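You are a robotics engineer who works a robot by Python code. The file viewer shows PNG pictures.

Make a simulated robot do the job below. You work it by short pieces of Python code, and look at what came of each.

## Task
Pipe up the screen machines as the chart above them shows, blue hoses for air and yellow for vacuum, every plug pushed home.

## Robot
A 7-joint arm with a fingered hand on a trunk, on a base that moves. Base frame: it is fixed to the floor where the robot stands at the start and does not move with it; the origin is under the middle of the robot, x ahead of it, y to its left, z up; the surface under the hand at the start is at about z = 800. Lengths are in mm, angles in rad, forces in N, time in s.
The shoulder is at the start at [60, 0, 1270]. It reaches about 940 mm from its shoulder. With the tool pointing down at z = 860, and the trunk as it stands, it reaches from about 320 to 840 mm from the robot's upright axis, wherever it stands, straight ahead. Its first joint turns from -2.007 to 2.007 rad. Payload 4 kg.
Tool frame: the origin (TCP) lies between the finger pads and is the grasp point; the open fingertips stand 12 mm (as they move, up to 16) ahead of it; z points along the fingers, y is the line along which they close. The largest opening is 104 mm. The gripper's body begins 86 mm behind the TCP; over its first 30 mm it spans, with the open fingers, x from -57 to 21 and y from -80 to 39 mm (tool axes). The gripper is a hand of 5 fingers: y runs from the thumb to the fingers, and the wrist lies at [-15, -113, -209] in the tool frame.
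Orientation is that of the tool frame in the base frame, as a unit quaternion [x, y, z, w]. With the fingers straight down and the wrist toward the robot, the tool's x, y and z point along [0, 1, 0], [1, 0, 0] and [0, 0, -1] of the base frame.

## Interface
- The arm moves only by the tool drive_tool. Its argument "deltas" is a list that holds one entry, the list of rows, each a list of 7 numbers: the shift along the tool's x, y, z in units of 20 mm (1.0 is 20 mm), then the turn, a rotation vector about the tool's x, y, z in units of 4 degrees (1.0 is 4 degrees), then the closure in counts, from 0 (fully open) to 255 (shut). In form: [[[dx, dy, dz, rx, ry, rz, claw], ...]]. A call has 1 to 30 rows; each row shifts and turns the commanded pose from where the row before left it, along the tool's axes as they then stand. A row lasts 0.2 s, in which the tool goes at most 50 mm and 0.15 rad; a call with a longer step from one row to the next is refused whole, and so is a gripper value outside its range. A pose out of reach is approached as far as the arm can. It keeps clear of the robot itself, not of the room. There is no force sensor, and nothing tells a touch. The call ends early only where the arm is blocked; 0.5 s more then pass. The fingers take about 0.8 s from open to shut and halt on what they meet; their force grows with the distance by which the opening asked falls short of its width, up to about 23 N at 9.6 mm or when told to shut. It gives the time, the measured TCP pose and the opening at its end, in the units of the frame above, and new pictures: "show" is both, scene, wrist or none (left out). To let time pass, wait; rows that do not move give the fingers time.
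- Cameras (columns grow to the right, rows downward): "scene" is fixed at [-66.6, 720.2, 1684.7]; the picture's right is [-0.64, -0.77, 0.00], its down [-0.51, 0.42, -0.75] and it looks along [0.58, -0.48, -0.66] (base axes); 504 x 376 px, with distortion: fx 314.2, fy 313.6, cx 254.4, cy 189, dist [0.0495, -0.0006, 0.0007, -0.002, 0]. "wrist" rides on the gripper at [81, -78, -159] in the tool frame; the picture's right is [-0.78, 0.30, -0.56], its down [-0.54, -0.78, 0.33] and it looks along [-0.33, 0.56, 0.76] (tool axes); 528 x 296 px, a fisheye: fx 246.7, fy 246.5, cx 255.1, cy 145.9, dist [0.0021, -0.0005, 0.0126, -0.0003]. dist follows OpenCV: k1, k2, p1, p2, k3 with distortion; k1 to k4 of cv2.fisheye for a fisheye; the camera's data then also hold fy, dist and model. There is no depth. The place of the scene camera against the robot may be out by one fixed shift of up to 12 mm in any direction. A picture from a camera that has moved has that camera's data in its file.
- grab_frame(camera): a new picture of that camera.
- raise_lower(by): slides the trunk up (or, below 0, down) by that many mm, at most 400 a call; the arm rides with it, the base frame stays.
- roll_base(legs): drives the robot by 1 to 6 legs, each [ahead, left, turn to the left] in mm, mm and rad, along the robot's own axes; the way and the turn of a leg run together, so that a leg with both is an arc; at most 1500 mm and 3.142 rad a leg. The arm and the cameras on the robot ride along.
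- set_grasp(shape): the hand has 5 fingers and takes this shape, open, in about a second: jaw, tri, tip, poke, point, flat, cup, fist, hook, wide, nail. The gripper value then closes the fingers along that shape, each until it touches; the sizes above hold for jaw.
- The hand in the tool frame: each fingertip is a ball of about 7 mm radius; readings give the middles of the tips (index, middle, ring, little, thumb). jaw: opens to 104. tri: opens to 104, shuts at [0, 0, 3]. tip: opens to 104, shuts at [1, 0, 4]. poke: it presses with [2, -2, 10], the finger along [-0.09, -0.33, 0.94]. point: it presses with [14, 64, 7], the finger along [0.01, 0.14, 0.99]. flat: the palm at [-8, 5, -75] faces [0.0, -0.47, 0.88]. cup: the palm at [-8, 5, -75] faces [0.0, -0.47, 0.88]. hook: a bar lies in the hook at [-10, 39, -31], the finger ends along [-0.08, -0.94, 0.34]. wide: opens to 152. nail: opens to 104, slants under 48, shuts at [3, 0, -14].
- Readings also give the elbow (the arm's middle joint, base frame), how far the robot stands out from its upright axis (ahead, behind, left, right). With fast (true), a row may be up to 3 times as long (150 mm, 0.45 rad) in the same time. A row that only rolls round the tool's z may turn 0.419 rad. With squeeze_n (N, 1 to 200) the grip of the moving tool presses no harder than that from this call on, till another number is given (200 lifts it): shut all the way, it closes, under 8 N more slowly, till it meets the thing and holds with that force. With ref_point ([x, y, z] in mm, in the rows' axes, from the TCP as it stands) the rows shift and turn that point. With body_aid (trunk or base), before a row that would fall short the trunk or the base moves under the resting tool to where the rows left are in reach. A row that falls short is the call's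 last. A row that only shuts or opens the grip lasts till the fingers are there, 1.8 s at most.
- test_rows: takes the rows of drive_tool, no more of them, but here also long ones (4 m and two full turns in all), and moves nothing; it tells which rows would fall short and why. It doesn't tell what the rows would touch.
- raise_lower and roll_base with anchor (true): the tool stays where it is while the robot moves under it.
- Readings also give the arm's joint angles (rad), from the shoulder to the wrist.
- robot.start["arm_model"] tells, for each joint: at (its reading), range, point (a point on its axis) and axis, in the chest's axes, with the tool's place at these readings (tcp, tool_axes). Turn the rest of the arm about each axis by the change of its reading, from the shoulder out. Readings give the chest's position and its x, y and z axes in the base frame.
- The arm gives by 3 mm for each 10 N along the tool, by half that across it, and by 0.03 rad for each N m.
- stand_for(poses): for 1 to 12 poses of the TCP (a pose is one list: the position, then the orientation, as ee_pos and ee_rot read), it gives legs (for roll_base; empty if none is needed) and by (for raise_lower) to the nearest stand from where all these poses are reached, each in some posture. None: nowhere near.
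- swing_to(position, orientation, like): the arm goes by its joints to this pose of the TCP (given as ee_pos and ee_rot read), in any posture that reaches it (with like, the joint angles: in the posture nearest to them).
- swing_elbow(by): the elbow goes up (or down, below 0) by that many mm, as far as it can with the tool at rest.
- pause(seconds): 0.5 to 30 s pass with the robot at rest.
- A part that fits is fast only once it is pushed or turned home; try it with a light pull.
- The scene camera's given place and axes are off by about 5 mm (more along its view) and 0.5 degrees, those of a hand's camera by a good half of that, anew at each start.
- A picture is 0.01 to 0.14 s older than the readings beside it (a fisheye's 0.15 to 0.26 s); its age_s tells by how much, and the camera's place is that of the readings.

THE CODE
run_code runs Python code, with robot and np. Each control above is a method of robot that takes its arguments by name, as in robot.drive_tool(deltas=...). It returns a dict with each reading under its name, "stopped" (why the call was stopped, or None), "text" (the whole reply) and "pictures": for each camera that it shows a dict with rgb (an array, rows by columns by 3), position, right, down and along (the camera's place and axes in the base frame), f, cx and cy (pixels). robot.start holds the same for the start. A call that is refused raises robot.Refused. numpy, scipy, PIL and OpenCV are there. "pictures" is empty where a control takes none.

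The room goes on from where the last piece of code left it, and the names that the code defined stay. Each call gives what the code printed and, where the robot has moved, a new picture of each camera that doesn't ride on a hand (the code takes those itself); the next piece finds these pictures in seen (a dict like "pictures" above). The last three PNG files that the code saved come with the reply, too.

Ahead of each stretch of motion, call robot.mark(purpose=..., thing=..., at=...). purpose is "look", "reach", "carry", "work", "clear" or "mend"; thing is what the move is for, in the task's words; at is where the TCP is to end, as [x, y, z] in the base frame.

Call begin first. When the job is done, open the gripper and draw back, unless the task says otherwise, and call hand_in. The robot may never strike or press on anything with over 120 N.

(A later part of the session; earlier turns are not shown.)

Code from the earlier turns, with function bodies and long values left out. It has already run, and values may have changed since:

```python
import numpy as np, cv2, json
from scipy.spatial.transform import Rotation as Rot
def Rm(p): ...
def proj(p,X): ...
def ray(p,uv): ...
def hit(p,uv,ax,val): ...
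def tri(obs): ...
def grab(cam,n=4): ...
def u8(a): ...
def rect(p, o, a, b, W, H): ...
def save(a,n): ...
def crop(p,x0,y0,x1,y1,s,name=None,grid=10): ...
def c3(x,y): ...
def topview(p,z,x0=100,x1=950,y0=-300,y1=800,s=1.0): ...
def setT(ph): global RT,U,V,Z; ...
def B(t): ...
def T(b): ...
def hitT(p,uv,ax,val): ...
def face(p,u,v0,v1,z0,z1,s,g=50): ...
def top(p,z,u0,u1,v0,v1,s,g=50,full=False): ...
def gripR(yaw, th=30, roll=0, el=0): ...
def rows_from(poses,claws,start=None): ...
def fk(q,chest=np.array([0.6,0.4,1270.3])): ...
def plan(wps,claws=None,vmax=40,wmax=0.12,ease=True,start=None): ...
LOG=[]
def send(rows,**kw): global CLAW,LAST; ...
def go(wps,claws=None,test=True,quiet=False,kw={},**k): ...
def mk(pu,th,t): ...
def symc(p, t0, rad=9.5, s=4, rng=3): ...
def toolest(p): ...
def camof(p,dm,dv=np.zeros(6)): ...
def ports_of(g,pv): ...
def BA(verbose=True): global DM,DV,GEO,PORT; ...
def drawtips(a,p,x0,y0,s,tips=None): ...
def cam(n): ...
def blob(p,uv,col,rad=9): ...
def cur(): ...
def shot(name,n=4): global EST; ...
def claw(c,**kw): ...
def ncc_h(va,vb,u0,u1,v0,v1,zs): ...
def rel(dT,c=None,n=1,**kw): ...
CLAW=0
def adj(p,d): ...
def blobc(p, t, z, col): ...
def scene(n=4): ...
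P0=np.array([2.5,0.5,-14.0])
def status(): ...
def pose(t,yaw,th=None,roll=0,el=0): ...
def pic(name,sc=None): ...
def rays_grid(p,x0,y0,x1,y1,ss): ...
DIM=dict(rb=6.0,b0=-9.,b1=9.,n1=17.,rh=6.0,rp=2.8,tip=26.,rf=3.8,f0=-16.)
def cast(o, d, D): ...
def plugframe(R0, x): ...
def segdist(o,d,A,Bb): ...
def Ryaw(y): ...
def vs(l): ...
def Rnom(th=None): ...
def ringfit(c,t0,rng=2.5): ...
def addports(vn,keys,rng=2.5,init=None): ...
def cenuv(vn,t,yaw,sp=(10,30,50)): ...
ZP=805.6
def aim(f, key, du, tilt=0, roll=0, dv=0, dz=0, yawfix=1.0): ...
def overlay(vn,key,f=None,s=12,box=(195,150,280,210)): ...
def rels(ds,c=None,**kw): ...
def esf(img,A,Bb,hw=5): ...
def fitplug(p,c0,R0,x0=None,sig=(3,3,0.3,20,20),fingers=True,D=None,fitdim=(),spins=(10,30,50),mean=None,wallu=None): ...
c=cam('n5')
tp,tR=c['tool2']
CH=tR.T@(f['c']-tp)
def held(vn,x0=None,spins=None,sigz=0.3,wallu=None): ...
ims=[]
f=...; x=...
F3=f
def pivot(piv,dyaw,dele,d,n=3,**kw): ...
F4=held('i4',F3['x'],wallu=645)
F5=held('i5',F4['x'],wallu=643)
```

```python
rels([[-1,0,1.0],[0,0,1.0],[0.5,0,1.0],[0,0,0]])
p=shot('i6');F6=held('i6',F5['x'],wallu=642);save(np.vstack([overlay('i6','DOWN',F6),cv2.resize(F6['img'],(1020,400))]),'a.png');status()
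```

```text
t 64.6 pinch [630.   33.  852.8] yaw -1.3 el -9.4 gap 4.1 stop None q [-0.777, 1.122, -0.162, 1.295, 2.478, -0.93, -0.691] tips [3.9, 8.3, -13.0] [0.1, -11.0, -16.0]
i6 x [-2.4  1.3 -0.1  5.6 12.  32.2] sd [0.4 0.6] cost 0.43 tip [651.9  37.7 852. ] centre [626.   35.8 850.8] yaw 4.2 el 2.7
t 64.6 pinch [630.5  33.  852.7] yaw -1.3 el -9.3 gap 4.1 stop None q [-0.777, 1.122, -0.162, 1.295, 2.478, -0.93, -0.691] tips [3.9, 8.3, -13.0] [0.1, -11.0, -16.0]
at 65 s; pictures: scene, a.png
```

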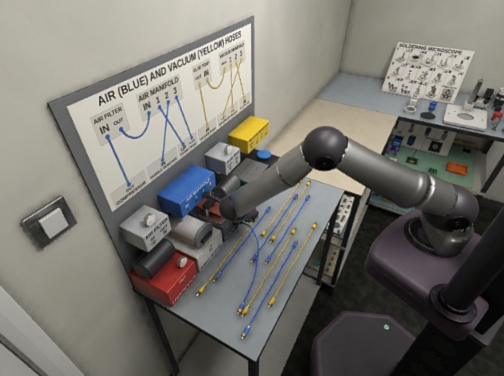

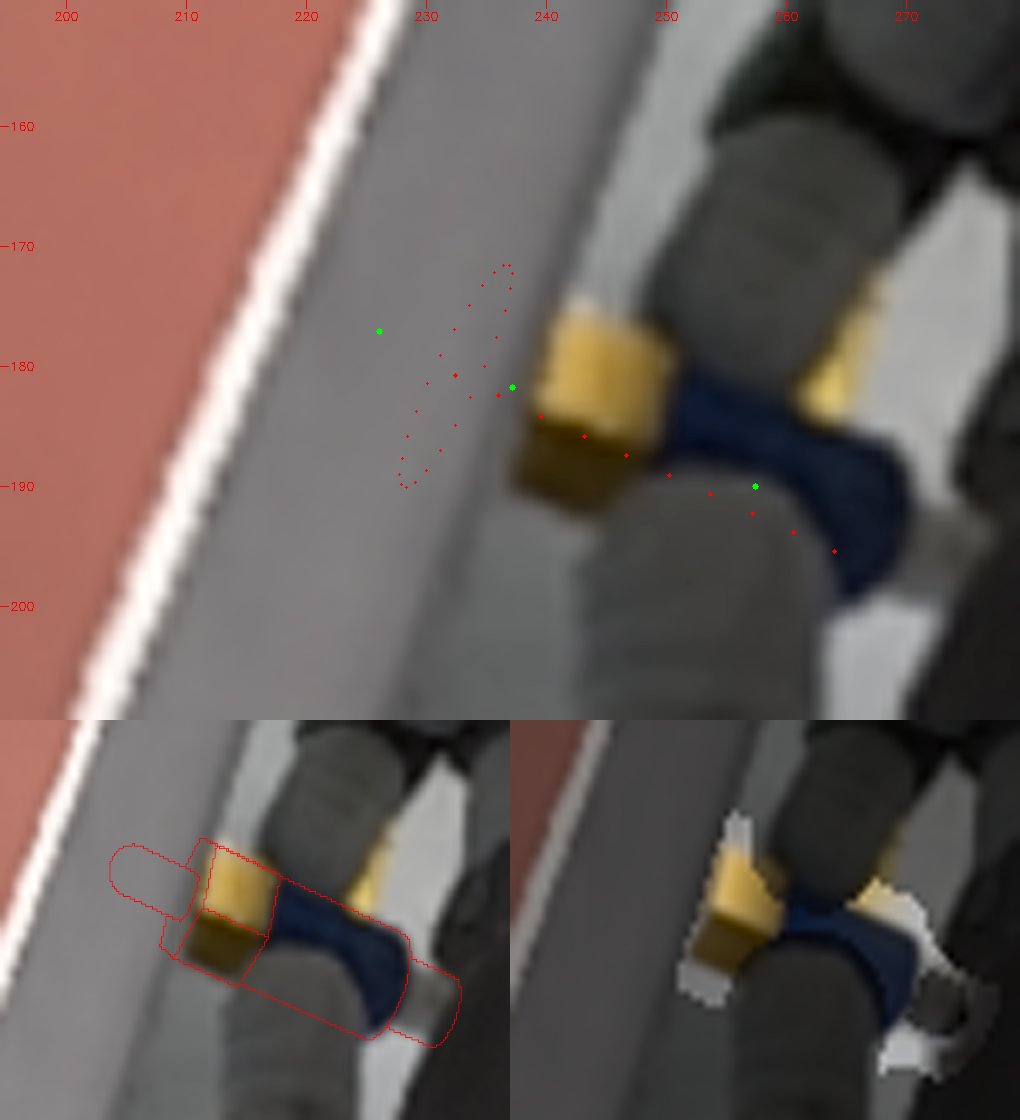

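```python
rels([[-2.5,0.5,-0.6],[-2.5,0.5,-0.6],[-2.5,0,0],[-1.5,0,0]])
p=shot('i7');F7=held('i7',F6['x']+[2,0,0,-2,0,0],wallu=642);save(np.vstack([overlay('i7','DOWN',F7),cv2.resize(F7['img'],(1020,400))]),'a.png');status()
```

```text
t 65.8 pinch [626.9  34.4 852.1] yaw -1.2 el -8.9 gap 3.6 stop None q [-0.784, 1.112, -0.162, 1.316, 2.473, -0.92, -0.677] tips [4.0, 6.9, -13.7] [3.9, -12.1, -14.5]
i7 x [-0.3  1.9  0.2 -1.1  8.8 33.8] sd [0.5 0.5] cost 0.50 tip [650.6  36.5 850.8] centre [624.6  37.5 851. ] yaw -2.3 el -0.3
t 65.8 pinch [626.9  34.2 853. ] yaw -1.1 el -9.0 gap 3.6 stop None q [-0.784, 1.112, -0.162, 1.316, 2.473, -0.92, -0.677] tips [4.0, 6.9, -13.7] [3.9, -12.1, -14.5]
at 66 s; pictures: scene, a.png
```

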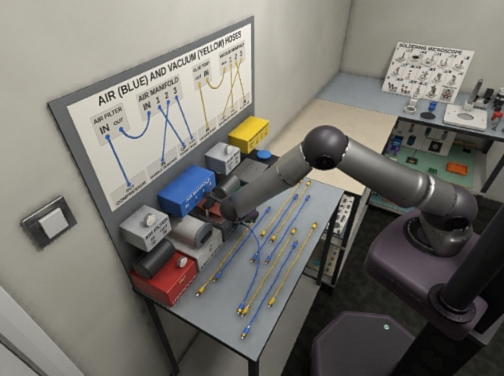

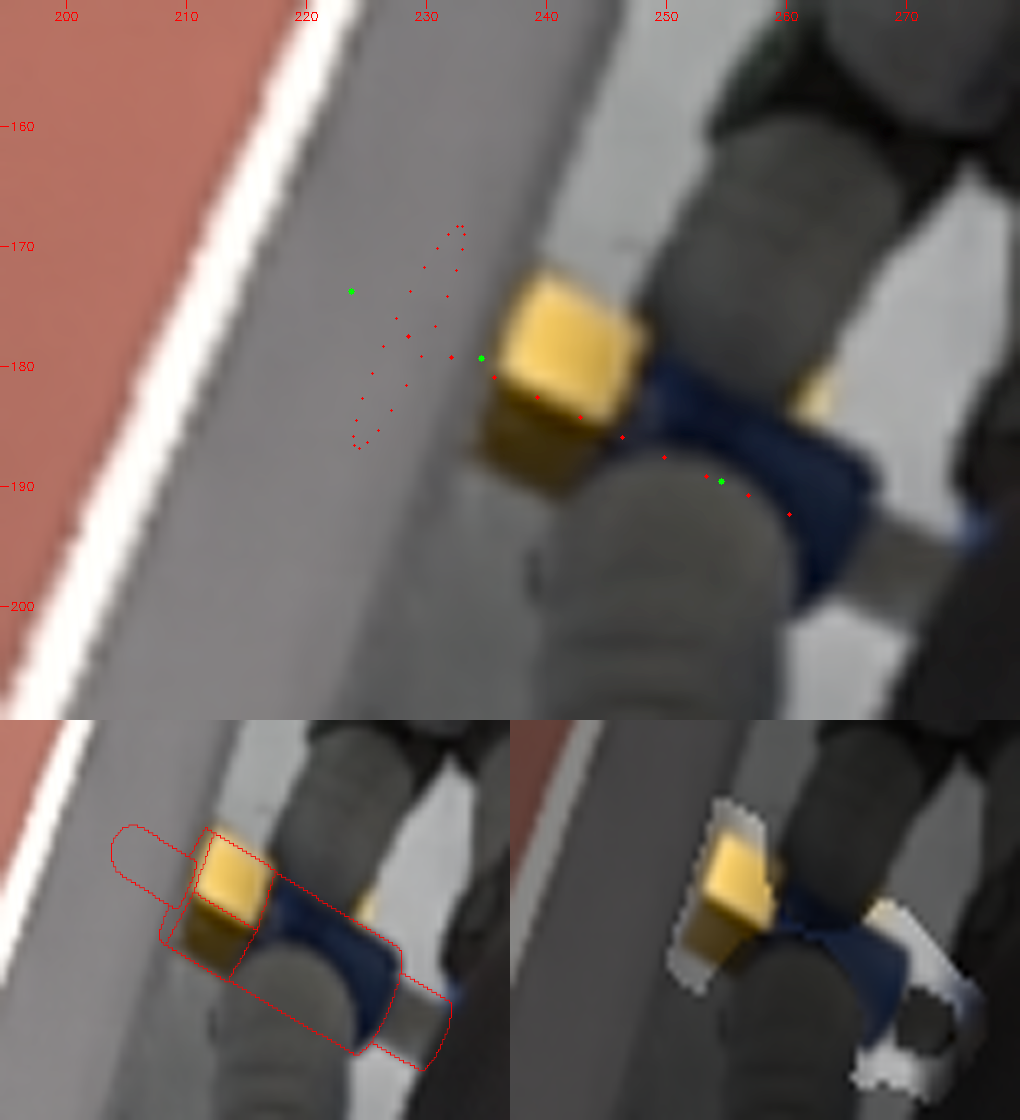

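```python
rels([[-1.25,0,0],[-1.25,0,0]])
p=shot('i8');F8=held('i8',F7['x'],wallu=642);save(np.vstack([overlay('i8','DOWN',F8),cv2.resize(F8['img'],(1020,400))]),'a.png');status()
```

```text
t 66.5 pinch [627.7  34.9 852.6] yaw -1.2 el -8.9 gap 3.4 stop None q [-0.785, 1.108, -0.162, 1.323, 2.47, -0.918, -0.674] tips [4.0, 6.9, -13.7] [3.9, -12.1, -14.5]
i8 x [ 0.3  2.1 -0.  -3.   6.7 34.3] sd [0.4 0.8] cost 0.42 tip [651.7  36.4 849.9] centre [625.8  38.3 850.9] yaw -4.2 el -2.2
t 66.5 pinch [627.6  34.8 853.2] yaw -1.2 el -9.0 gap 3.4 stop None q [-0.785, 1.108, -0.162, 1.323, 2.47, -0.918, -0.674] tips [4.0, 6.9, -13.7] [3.9, -12.1, -14.5]
at 67 s; pictures: scene, a.png
```

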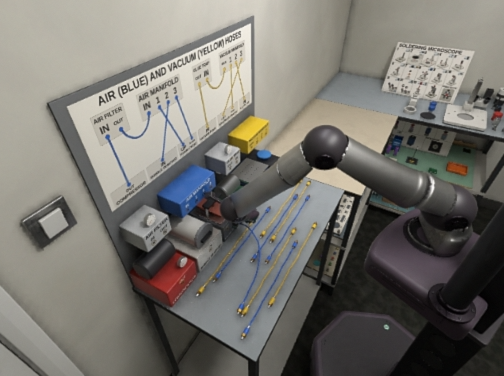

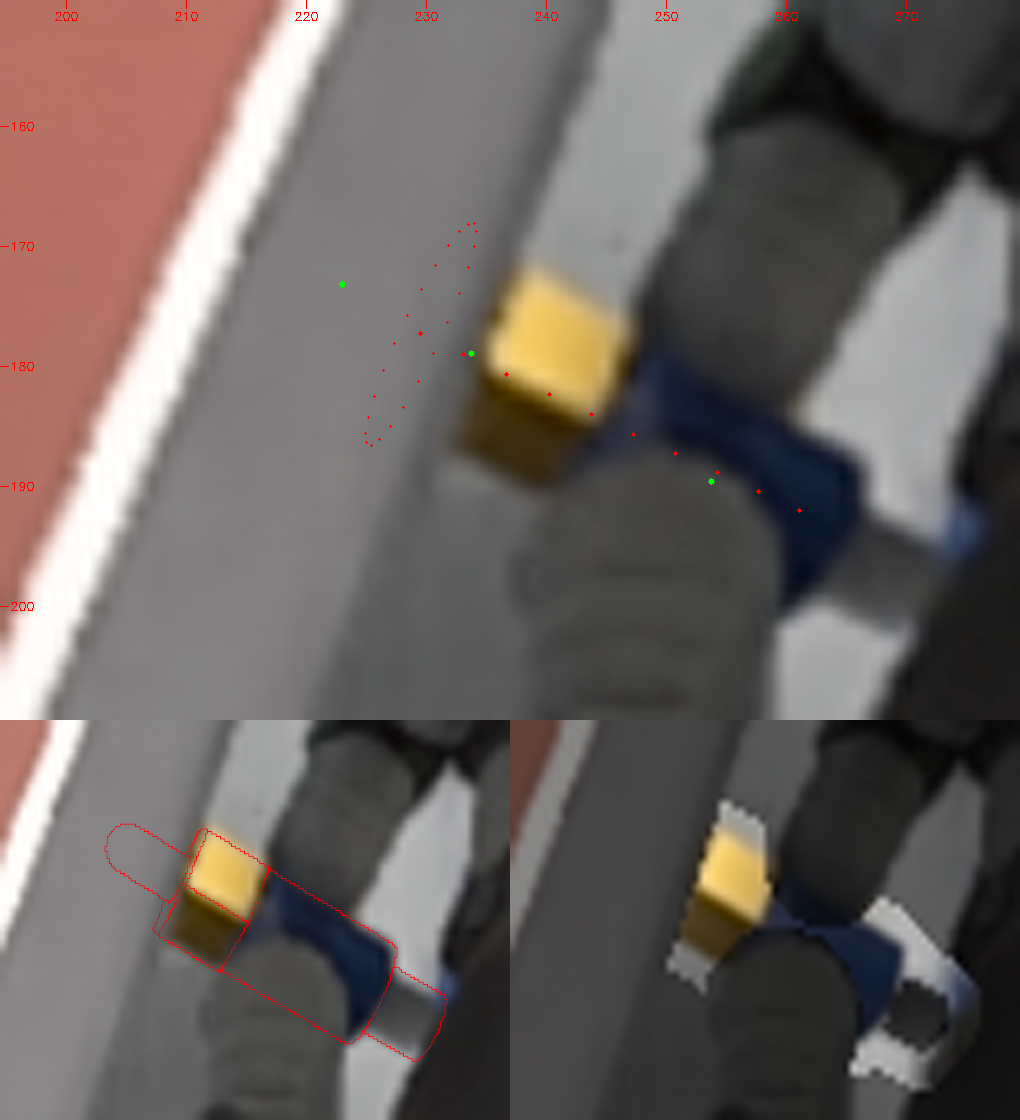

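```python
rels([[3,-0.5,-0.5],[3,-0.5,-0.5],[2,0,0],[2,0,0]])
p=shot('i9');F9=held('i9',F6['x']+[0,0,0,-3,0,0],wallu=642);save(np.vstack([overlay('i9','DOWN',F9),cv2.resize(F9['img'],(1020,400))]),'a.png');status()
```

```text
t 68.0 pinch [630.8  33.5 851.8] yaw -1.3 el -8.9 gap 3.5 stop None q [-0.773, 1.126, -0.157, 1.293, 2.471, -0.93, -0.684] tips [3.8, 8.3, -12.7] [2.5, -12.5, -14.8]
i9 x [-1.   1.9 -0.1  5.7 18.3 35.7] sd [0.4 0.6] cost 0.68 tip [653.4  38.9 853.3] centre [627.8  37.  849. ] yaw 4.2 el 9.4
t 68.0 pinch [631.   33.7 851.2] yaw -1.2 el -9.0 gap 3.5 stop None q [-0.773, 1.126, -0.157, 1.293, 2.471, -0.93, -0.684] tips [3.8, 8.3, -12.7] [2.5, -12.5, -14.8]
at 68 s; pictures: scene, a.png
```

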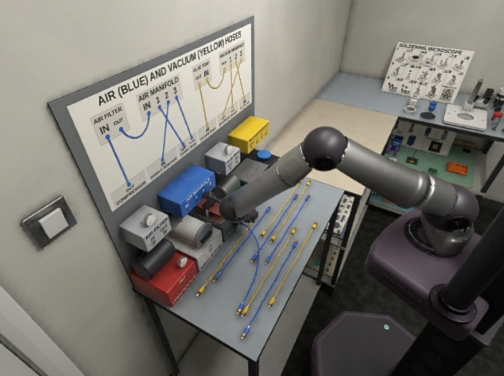

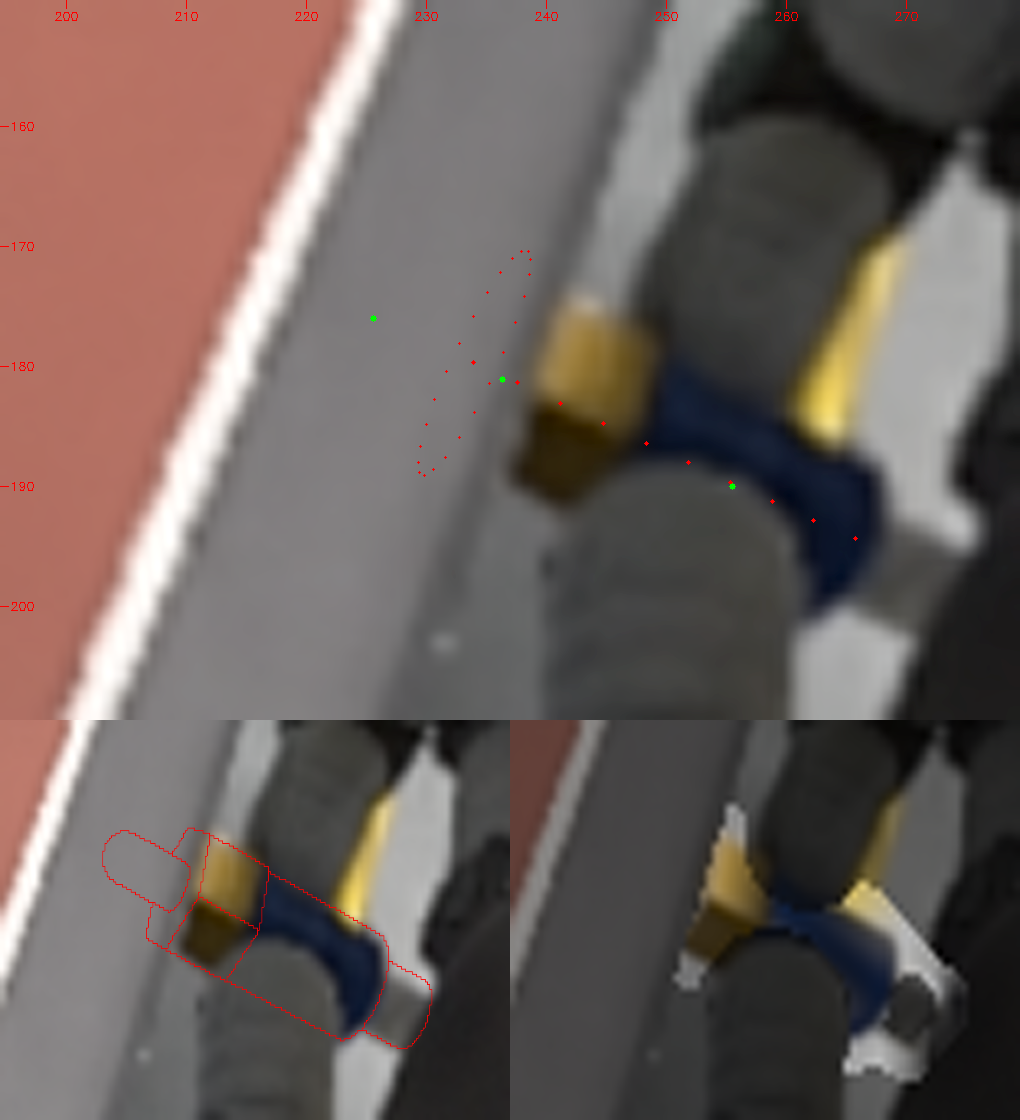

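```python
rels([[1.5,0,0],[1.5,0,0],[0,0,0],[0,0,0]])
p=shot('i10');F10=held('i10',F9['x']*[1,1,1,0.3,0.6,1],wallu=642);save(np.vstack([overlay('i10','DOWN',F10),cv2.resize(F10['img'],(1020,400))]),'a.png');status()
```

```text
t 68.9 pinch [631.9  34.  852.3] yaw -1.3 el -8.9 gap 3.5 stop None q [-0.77, 1.129, -0.155, 1.285, 2.47, -0.934, -0.689] tips [3.9, 7.8, -13.0] [2.5, -12.5, -14.8]
i10 x [-1.3  2.7 -0.1  8.5 11.2 35.6] sd [0.6 1.1] cost 0.61 tip [654.7  40.3 850.9] centre [628.9  37.1 849.9] yaw 7.1 el 2.2
t 68.9 pinch [632.2  33.  852.1] yaw -1.2 el -9.1 gap 3.5 stop None q [-0.77, 1.129, -0.155, 1.285, 2.47, -0.934, -0.689] tips [3.9, 7.8, -13.0] [2.5, -12.5, -14.8]
at 69 s; pictures: scene, a.png
```

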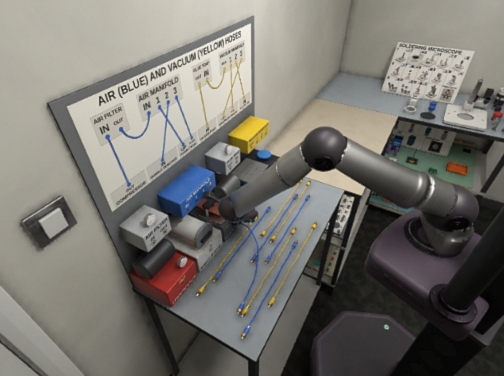

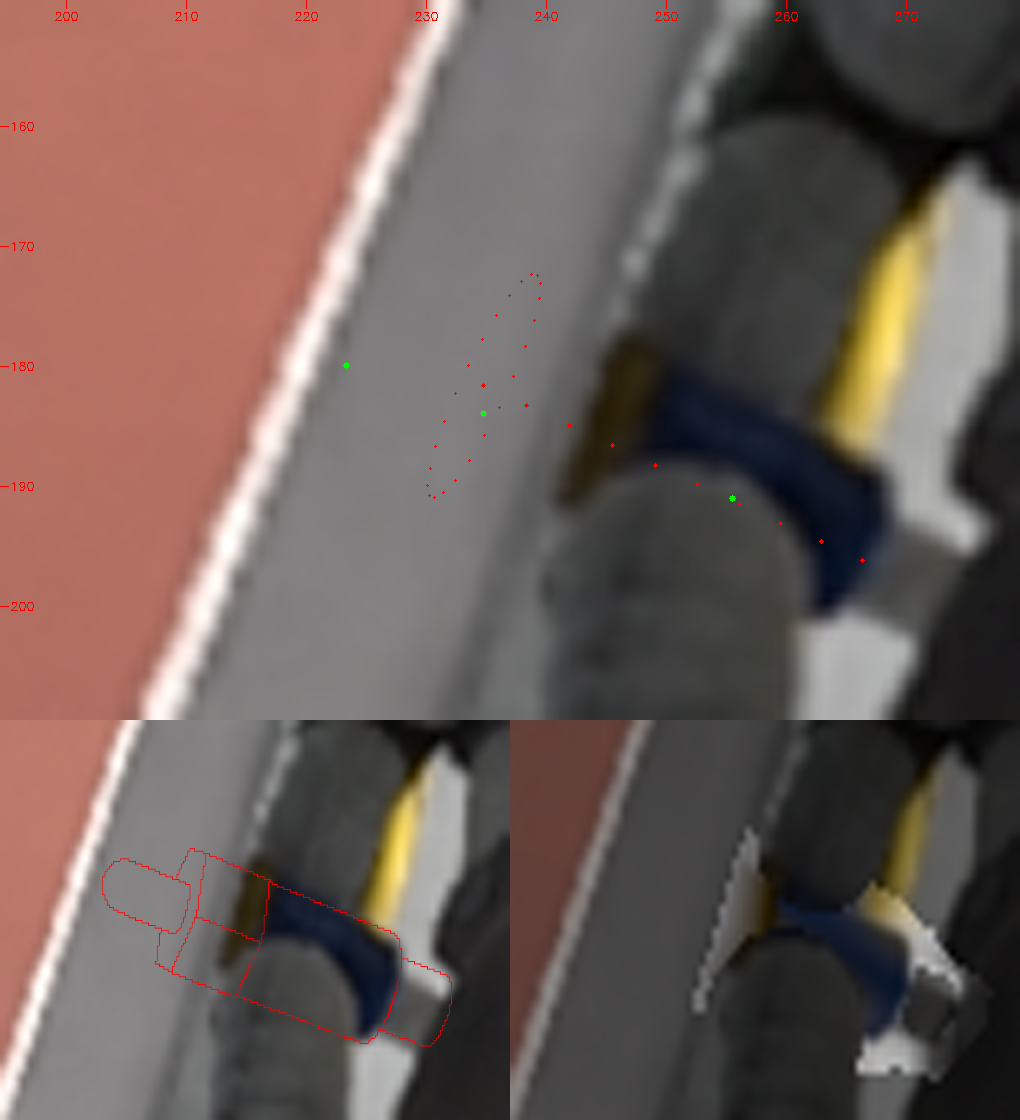

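```python
rels([[1.5,0,0],[1.5,0,0],[0,0,0],[0,0,0]])
p=shot('i11');save(overlay('i11','DOWN'),'a.png')
for L in LOG[-11:]:
    f=fk(L['joint angles'],np.array([1,1.5,1150.]));R=Rot.from_quat(L['ee_rot']).as_matrix();print(L['time'],T(L['ee_pos']+R@P0).round(1),T(f[0]+f[1]@P0).round(1),L['chest position'],L['robot x, y, heading'])
save(np.vstack([top(cam(v),878,620,690,-10,110,6,g=10) for v in ['i5','i10','i11']]),'b.png')
```

```text
t 69.8 pinch [633.1  32.6 851.7] yaw -1.3 el -9.1 gap 3.5 stop None q [-0.768, 1.133, -0.152, 1.278, 2.471, -0.939, -0.693] tips [3.9, 8.2, -12.3] [1.1, -11.7, -16.1]
50.3 [580.2  37.2 853.5] [579.2  36.1 855.6] [2.9, 2.1, 1148.8] [-0.8, 3.2, -0.004]
57.5 [613.2  33.2 847.5] [612.3  33.4 849.1] [1.9, 2.4, 1149.8] [-0.8, 3.2, -0.004]
61.0 [624.7  31.4 848. ] [624.9  31.8 851.2] [1.5, 1.4, 1149.5] [-0.9, 3.2, -0.004]
62.7 [627.2  34.1 850.5] [626.5  32.7 853.4] [1.5, 1.5, 1149.3] [-0.8, 3.2, -0.004]
63.6 [629.7  33.  850.7] [630.   32.5 852.6] [0.0, 1.3, 1148.3] [-0.9, 3.2, -0.004]
64.6 [630.   33.  852.8] [629.9  33.4 855.7] [1.0, 1.6, 1149.1] [-0.8, 3.2, -0.004]
65.8 [626.9  34.4 852.1] [625.7  35.5 856.2] [2.4, 3.8, 1149.8] [-0.6, 3.3, -0.004]
66.5 [627.7  34.9 852.6] [624.4  35.2 856.9] [2.7, 3.9, 1149.8] [-0.7, 3.2, -0.004]
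68.0 [630.8  33.5 851.8] [630.2  32.8 853.8] [0.3, 1.9, 1149.2] [-0.9, 3.1, -0.004]
68.9 [631.9  34.  852.3] [632.   32.6 854. ] [0.1, 2.0, 1149.2] [-0.8, 3.2, -0.004]
69.8 [633.1  32.6 851.7] [632.7  33.1 853.1] [-0.2, 1.9, 1147.8] [-0.9, 3.2, -0.004]
at 70 s; pictures: scene, a.png, b.png
```

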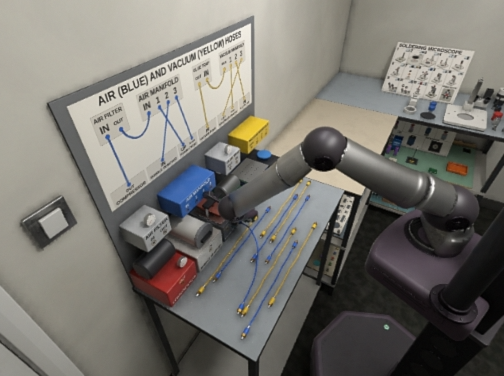

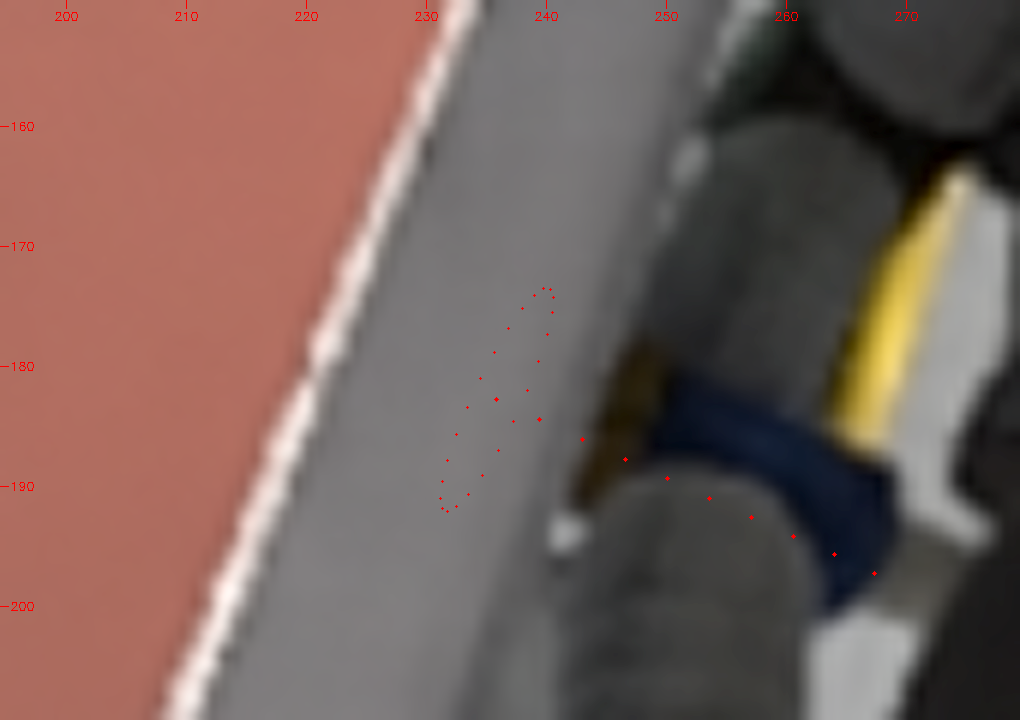

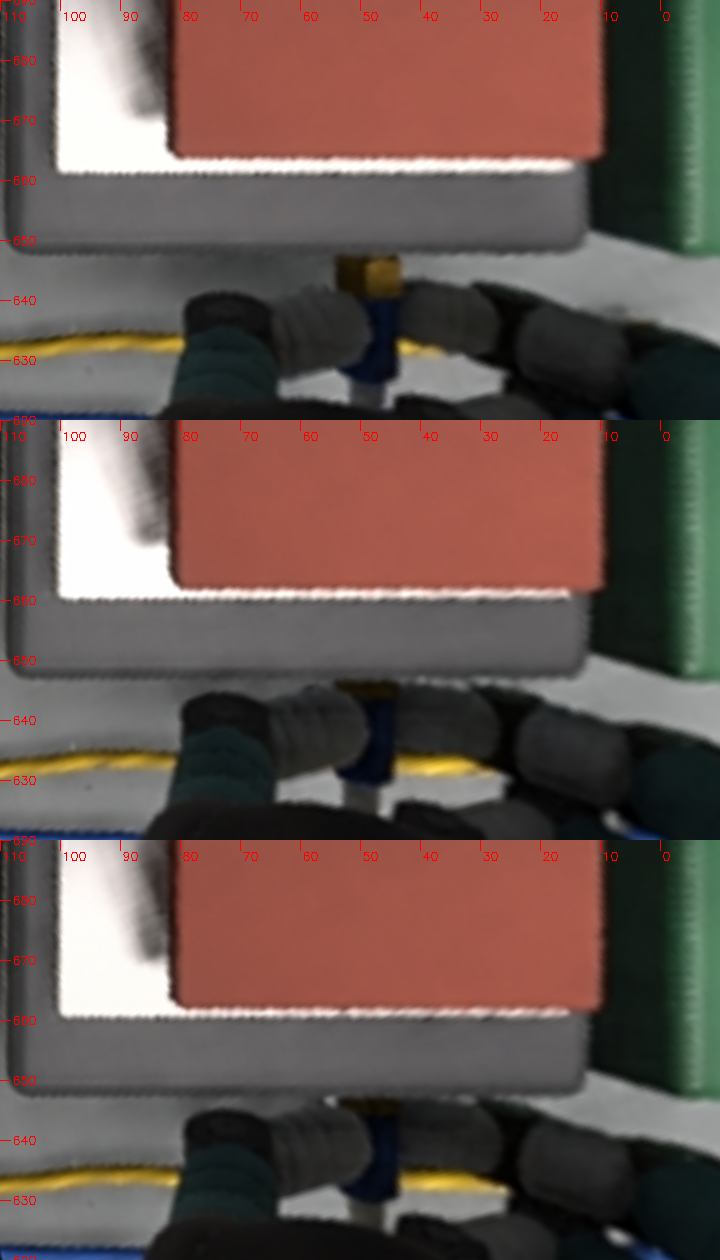

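```python
mk('clear','blue hose plug in frame press DOWN',[600,45,900])
p_,R_=cur()
def rw(d,c): return [float(x) for x in R_.T@B(d)/20]+[0,0,0,c]
send([rw([-4,0,0],255),rw([-4,0,0],255),rw([0,0,0],200),rw([-1,0,0],200),rw([-2,0,10],200),rw([-6,2,18],200),rw([-12,6,18],200),rw([-8,5,6],200)]);status()
p=shot('r1');crop(p,140,100,340,260,7,'a.png',grid=20)
S=scene();save(top(S,806,330,680,-400,420,1.9),'b.png')
```

```text
t 72.5 pinch [602.1  44.3 903.5] yaw -1.3 el -8.8 gap 22.2 stop None q [-0.819, 0.963, -0.155, 1.442, 2.471, -0.956, -0.674] tips [2.1, 19.7, -13.3] [2.5, -19.1, -14.7]
at 73 s; pictures: scene, a.png, b.png
```

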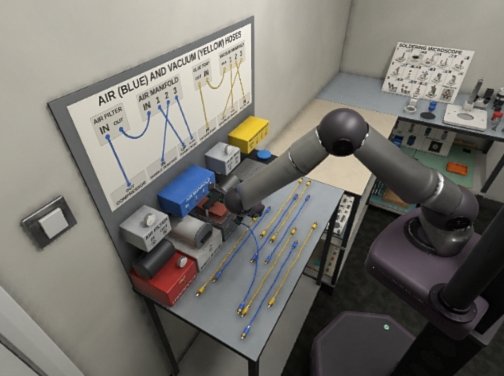

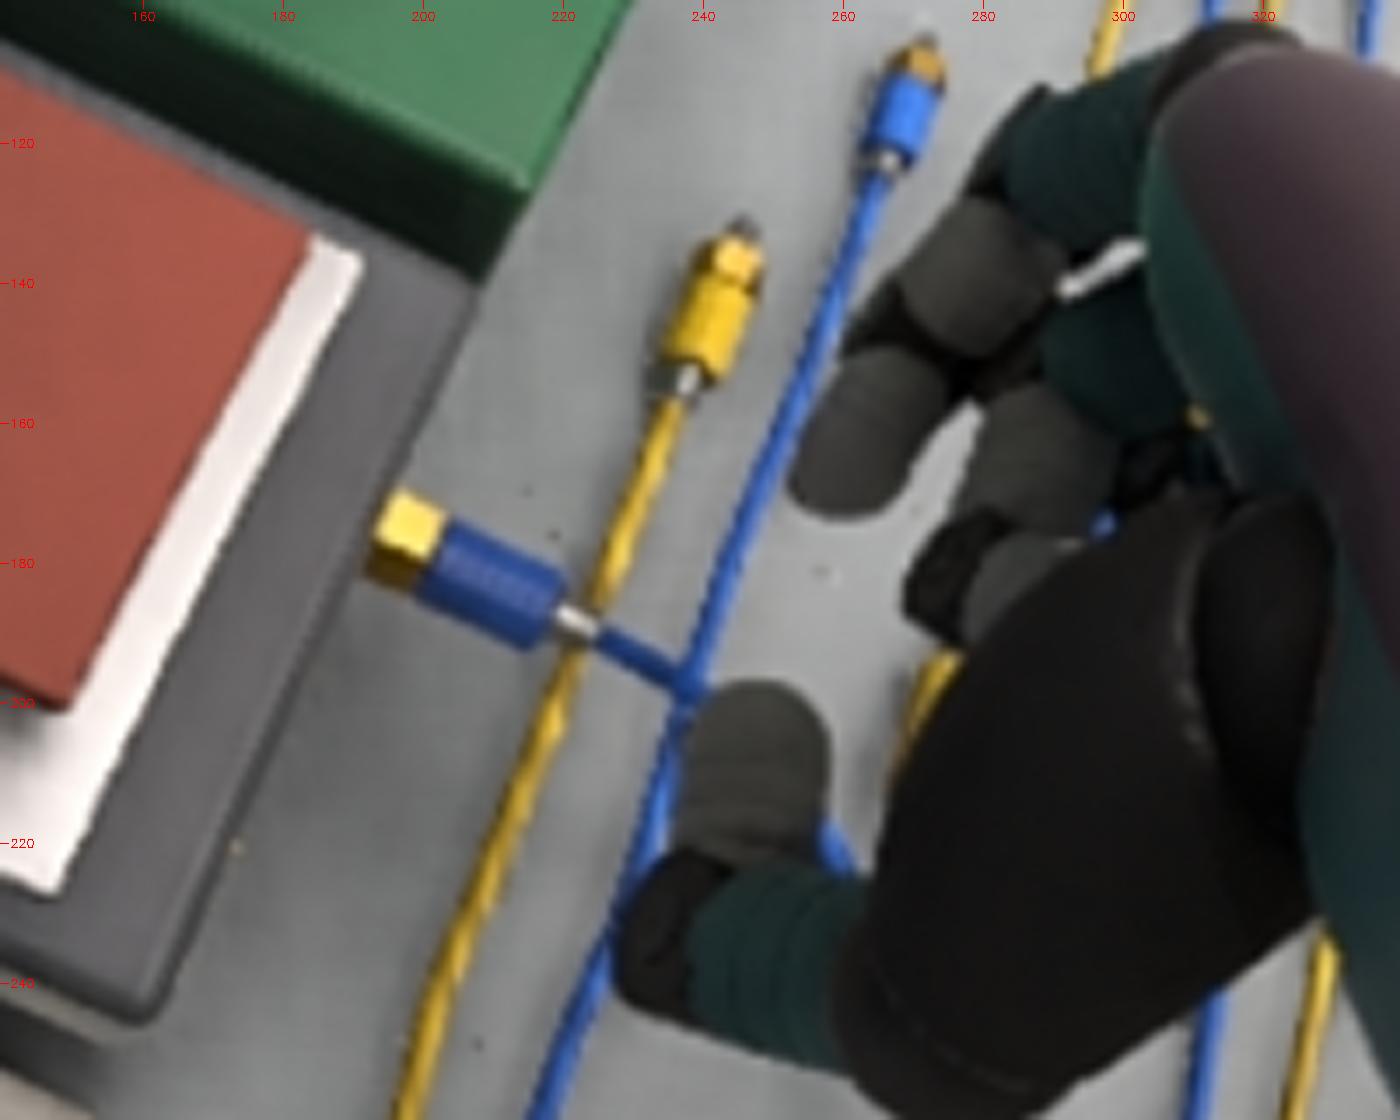

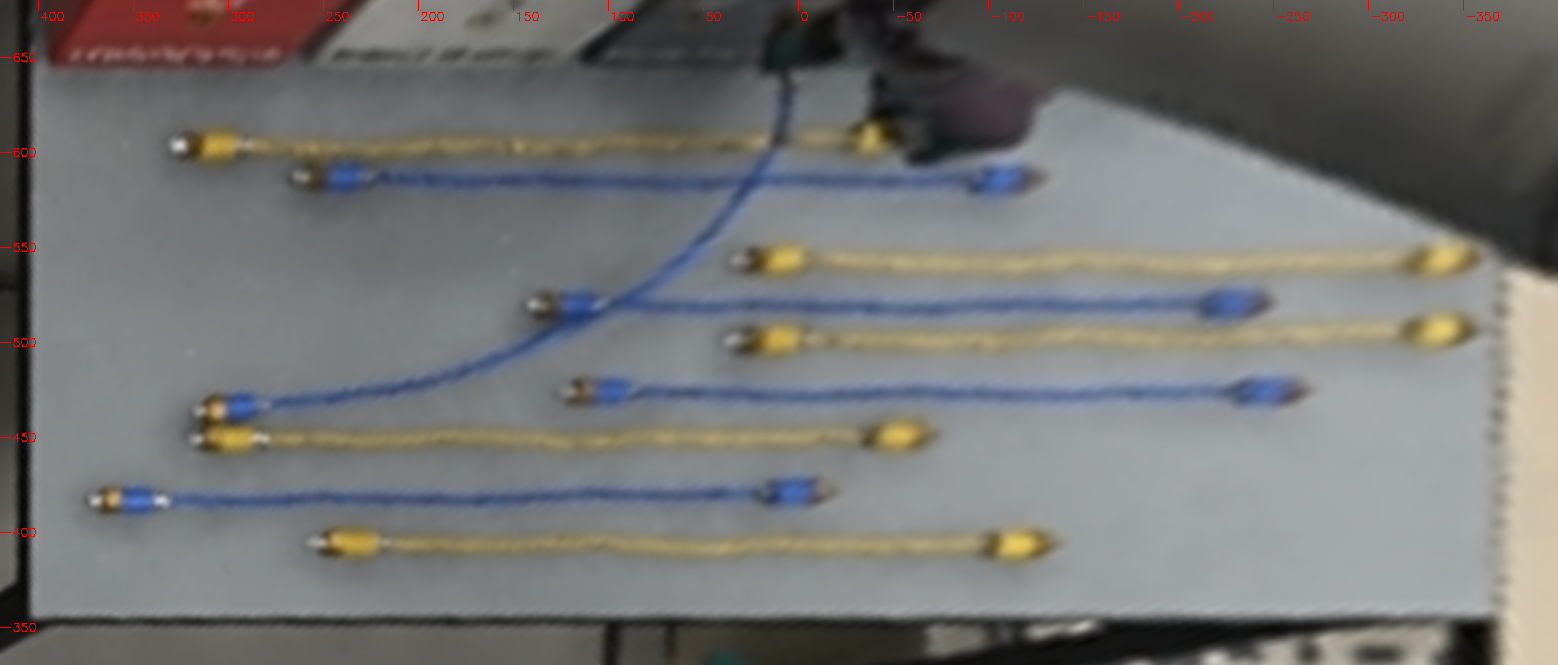

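```python
mk('reach','second plug of the blue hose',[482,205,835])
go([pose([540,130,915],45,th=16),pose([490,200,860],88),pose([483,205,838],95,roll=3)],[200,200,200],vmax=35)
p=shot('q1');crop(p,100,120,340,296,6,'a.png',grid=20)
save(top(p,803,400,540,150,400,6,g=10),'b.png')
```

```text
t 76.3 pinch [483.7 205.5 839.1] yaw 95.1 el -0.2 gap 22.2 stop None q [-0.571, 0.925, 0.204, 2.005, -0.002, -0.438, 0.312] tips [2.1, 19.7, -13.3] [2.5, -19.1, -14.7]
   rows 16 err [0.7 0.5 1.1] [-0.17  0.04  0.08]
at 76 s; pictures: scene, a.png, b.png
```

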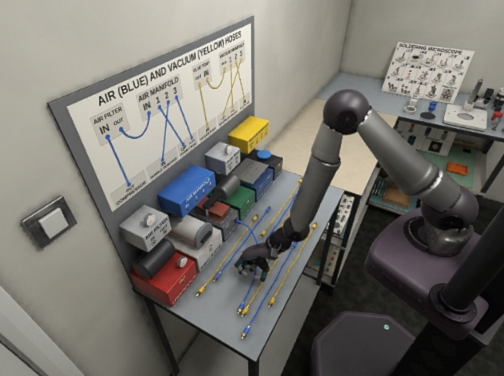

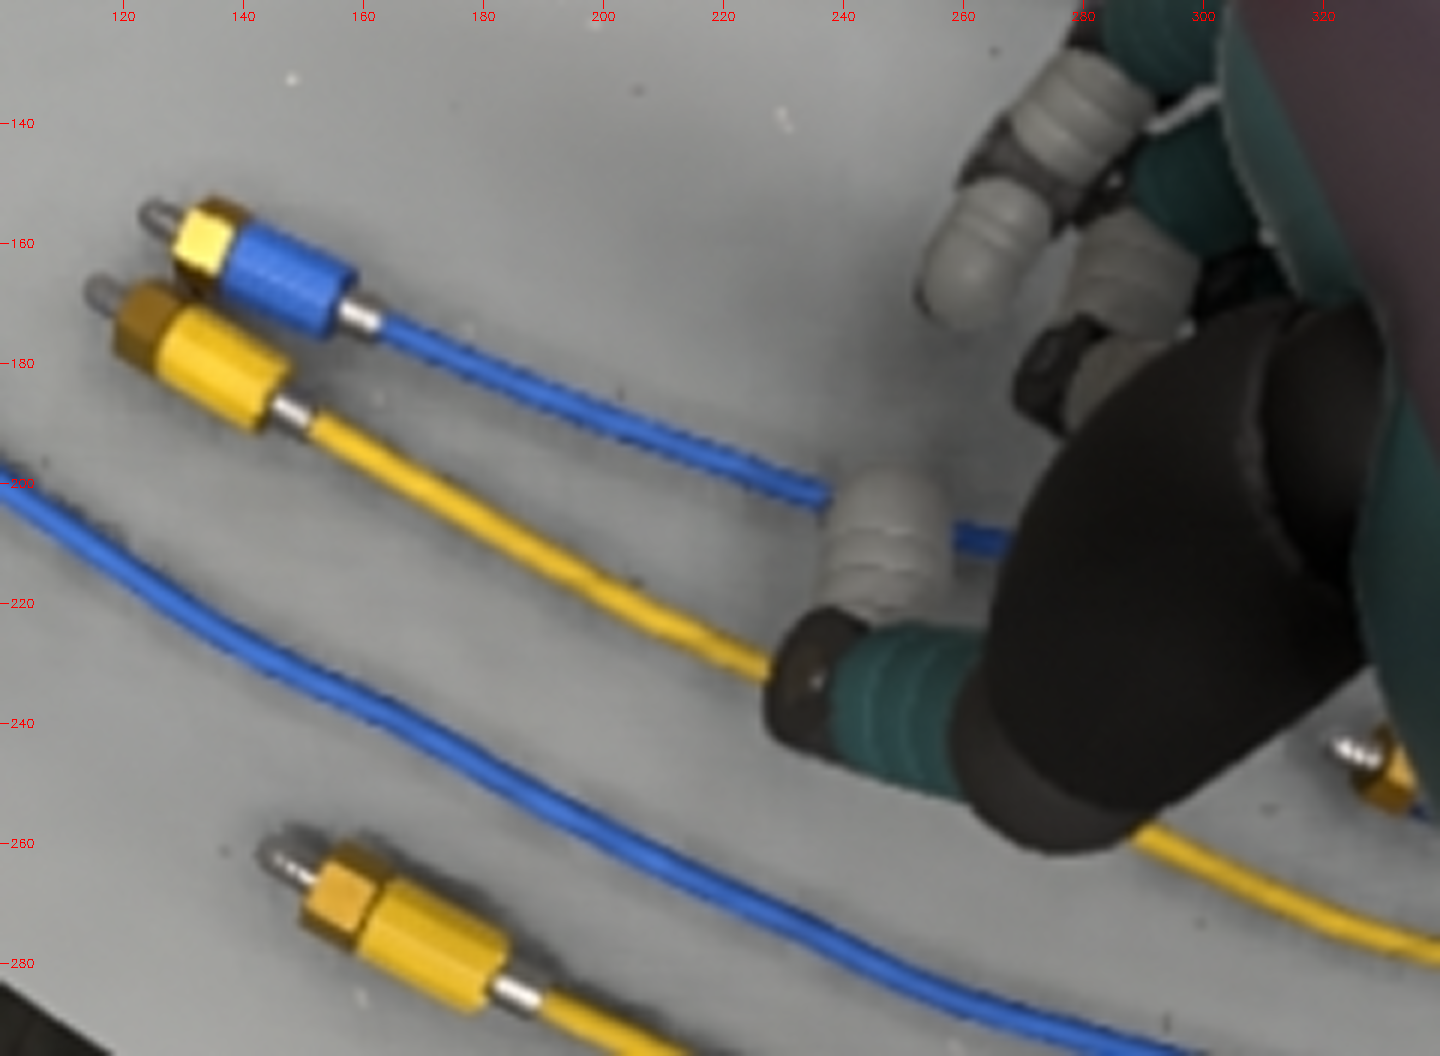

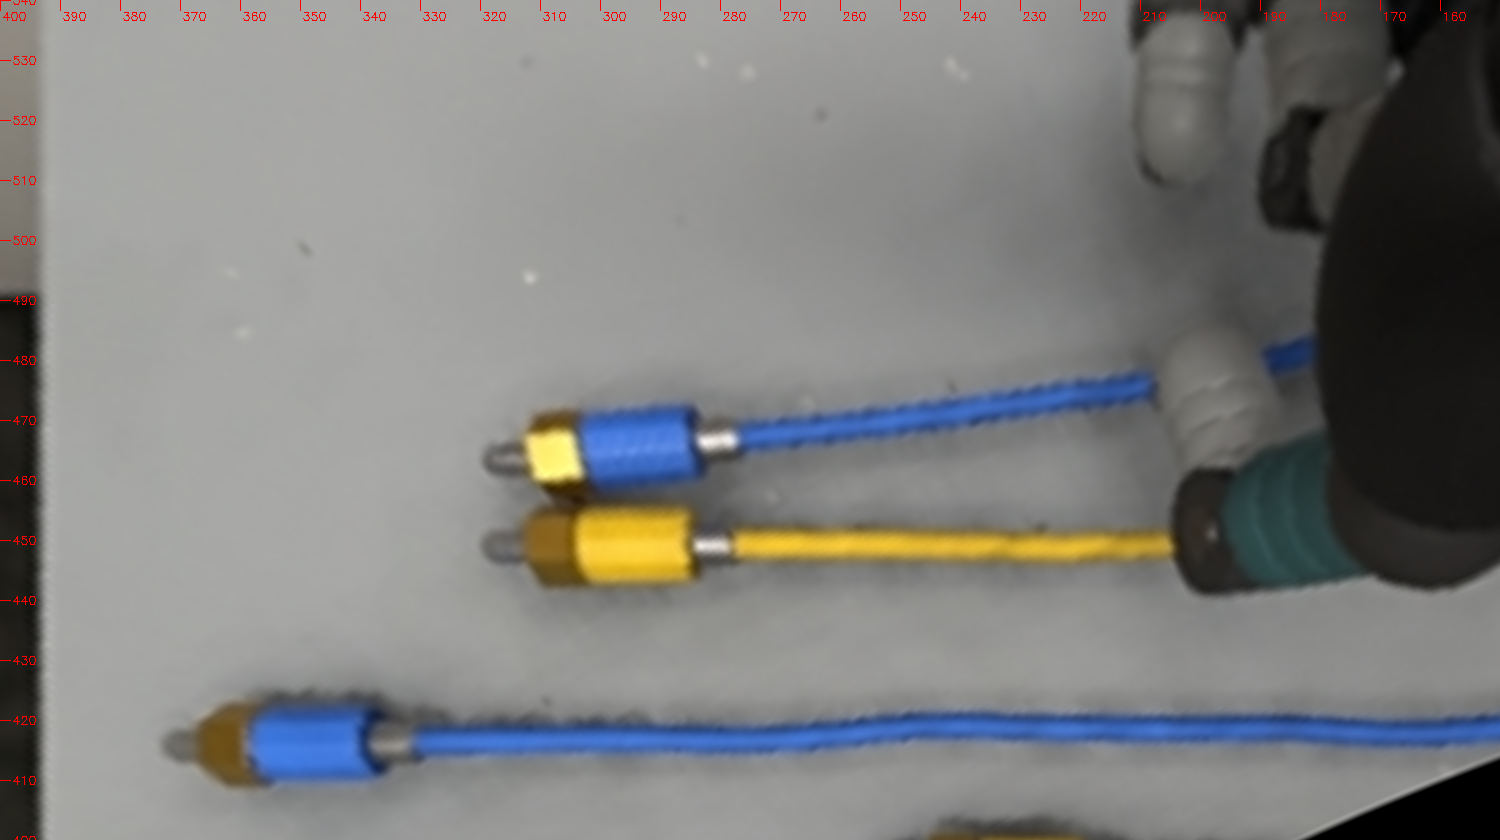

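```python
mk('reach','second plug of the blue hose',[516,262,808.5])
go([pose([482,205,818],95,roll=3),pose([483,206,810],95,roll=3),pose([498,222,809],94,roll=2),pose([518,258,808.5],92,roll=0)],[200,200,200,200],vmax=12)
p=shot('q2');crop(p,140,130,320,260,7,'a.png',grid=20)
save(top(p,805,430,560,210,370,7,g=10),'b.png')
```

```text
t 79.0 pinch [517.6 257.9 810. ] yaw 92.1 el 0.0 gap 22.1 stop None q [-0.749, 1.052, 0.14, 1.822, 0.19, -0.463, 0.286] tips [2.1, 19.7, -13.3] [1.3, -18.8, -14.9]
   rows 10 err [-0.4 -0.1  1.5] [ 0.04 -0.01  0.11]
at 79 s; pictures: scene, a.png, b.png
```

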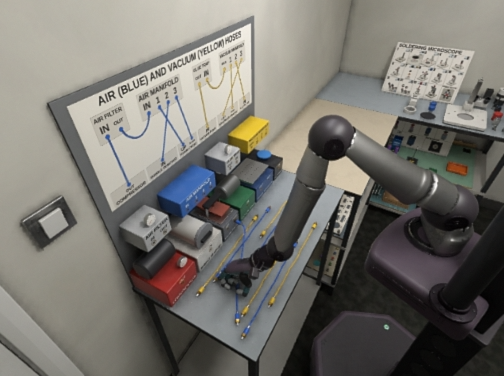

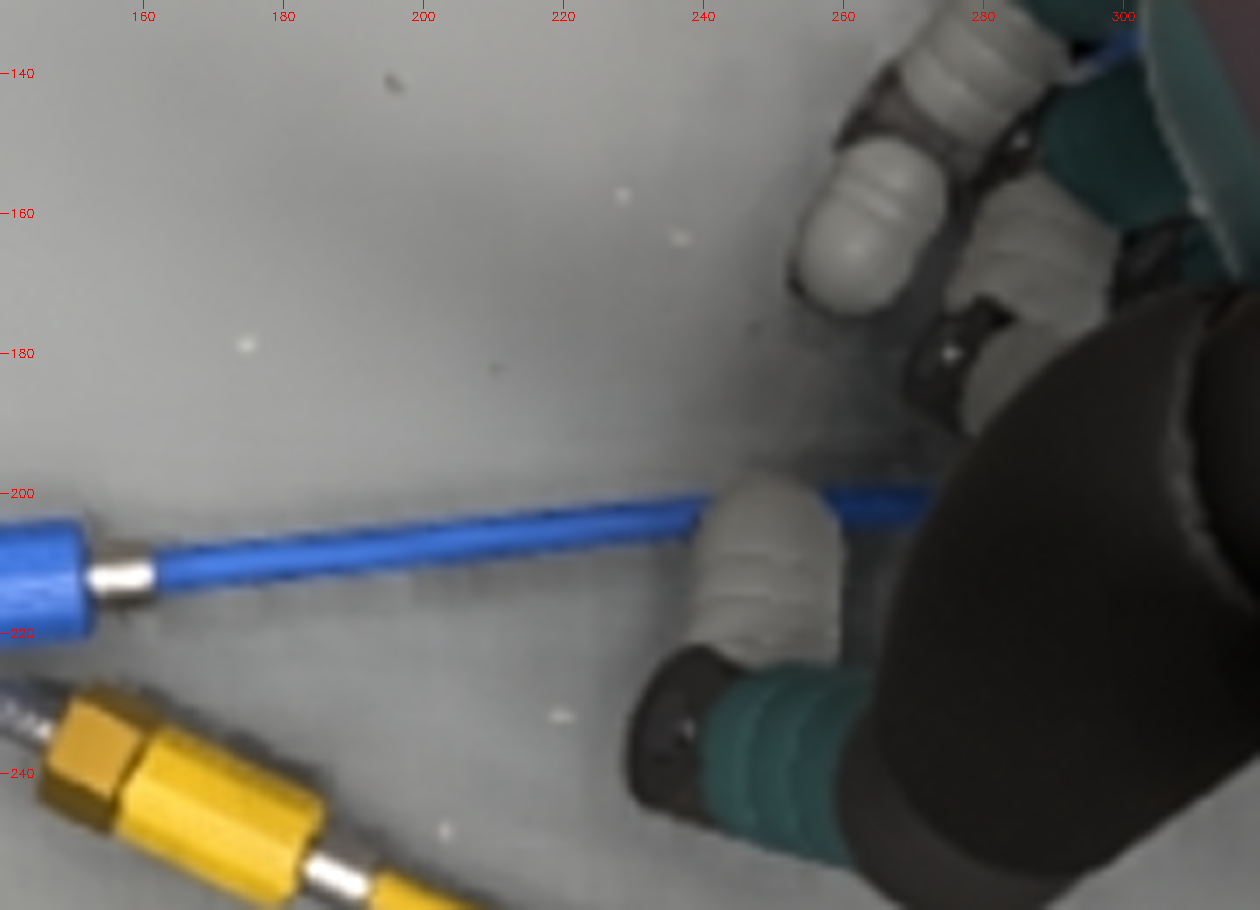

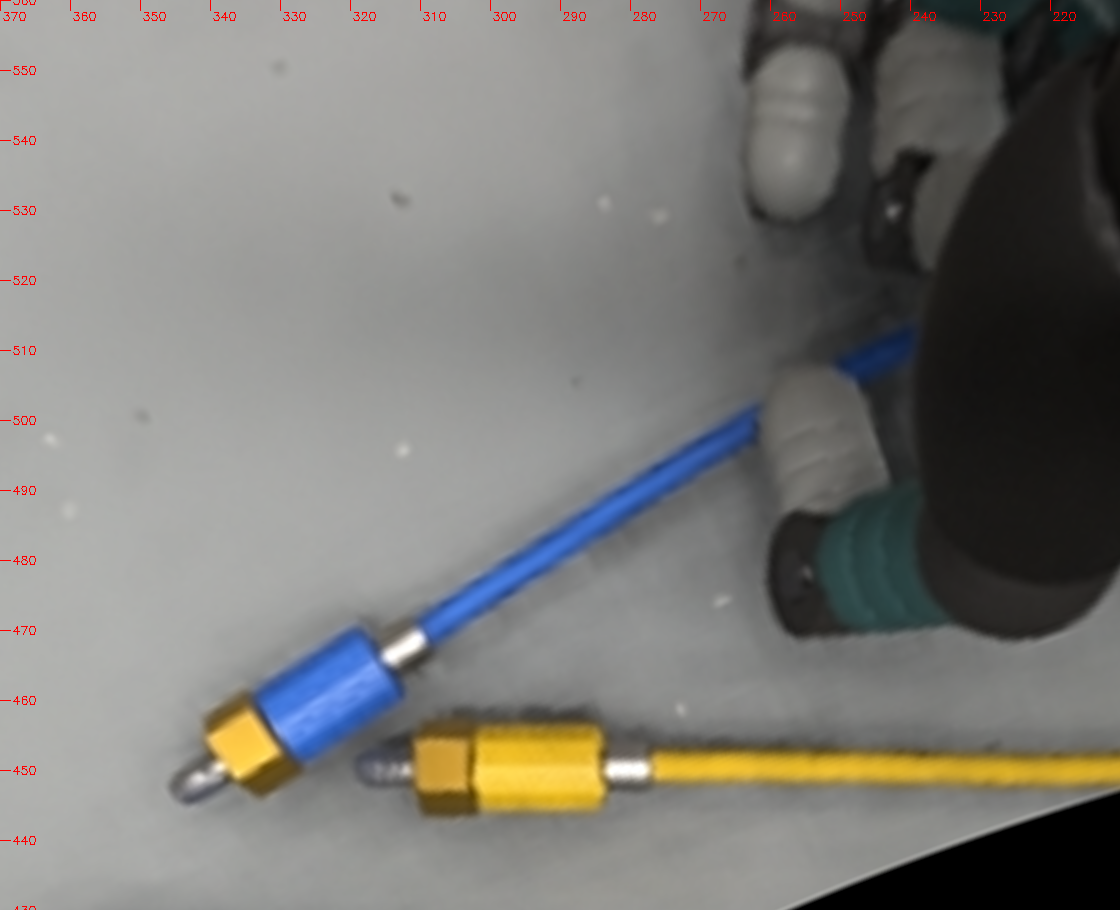

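```python
mk('reach','second plug of the blue hose',[524,312,807.5])
go([pose([512,264,807.5],94),pose([516,285,807.3],97),pose([522,308,807.3],100)],vmax=9)
p=shot('q3');crop(p,160,140,320,260,7,'a.png',grid=20)
save(top(p,805,430,560,250,390,7,g=10),'b.png')
```

```text
t 81.3 pinch [524.4 309.  807.9] yaw 99.9 el 0.4 gap 23.0 stop None q [-0.771, 1.096, 0.182, 1.696, 0.12, -0.365, 0.248] tips [2.7, 18.0, -12.6] [11.6, -22.0, -13.5]
   rows 8 err [2.4 1.1 0.6] [ 0.36  0.11 -0.09]
at 81 s; pictures: scene, a.png, b.png
```

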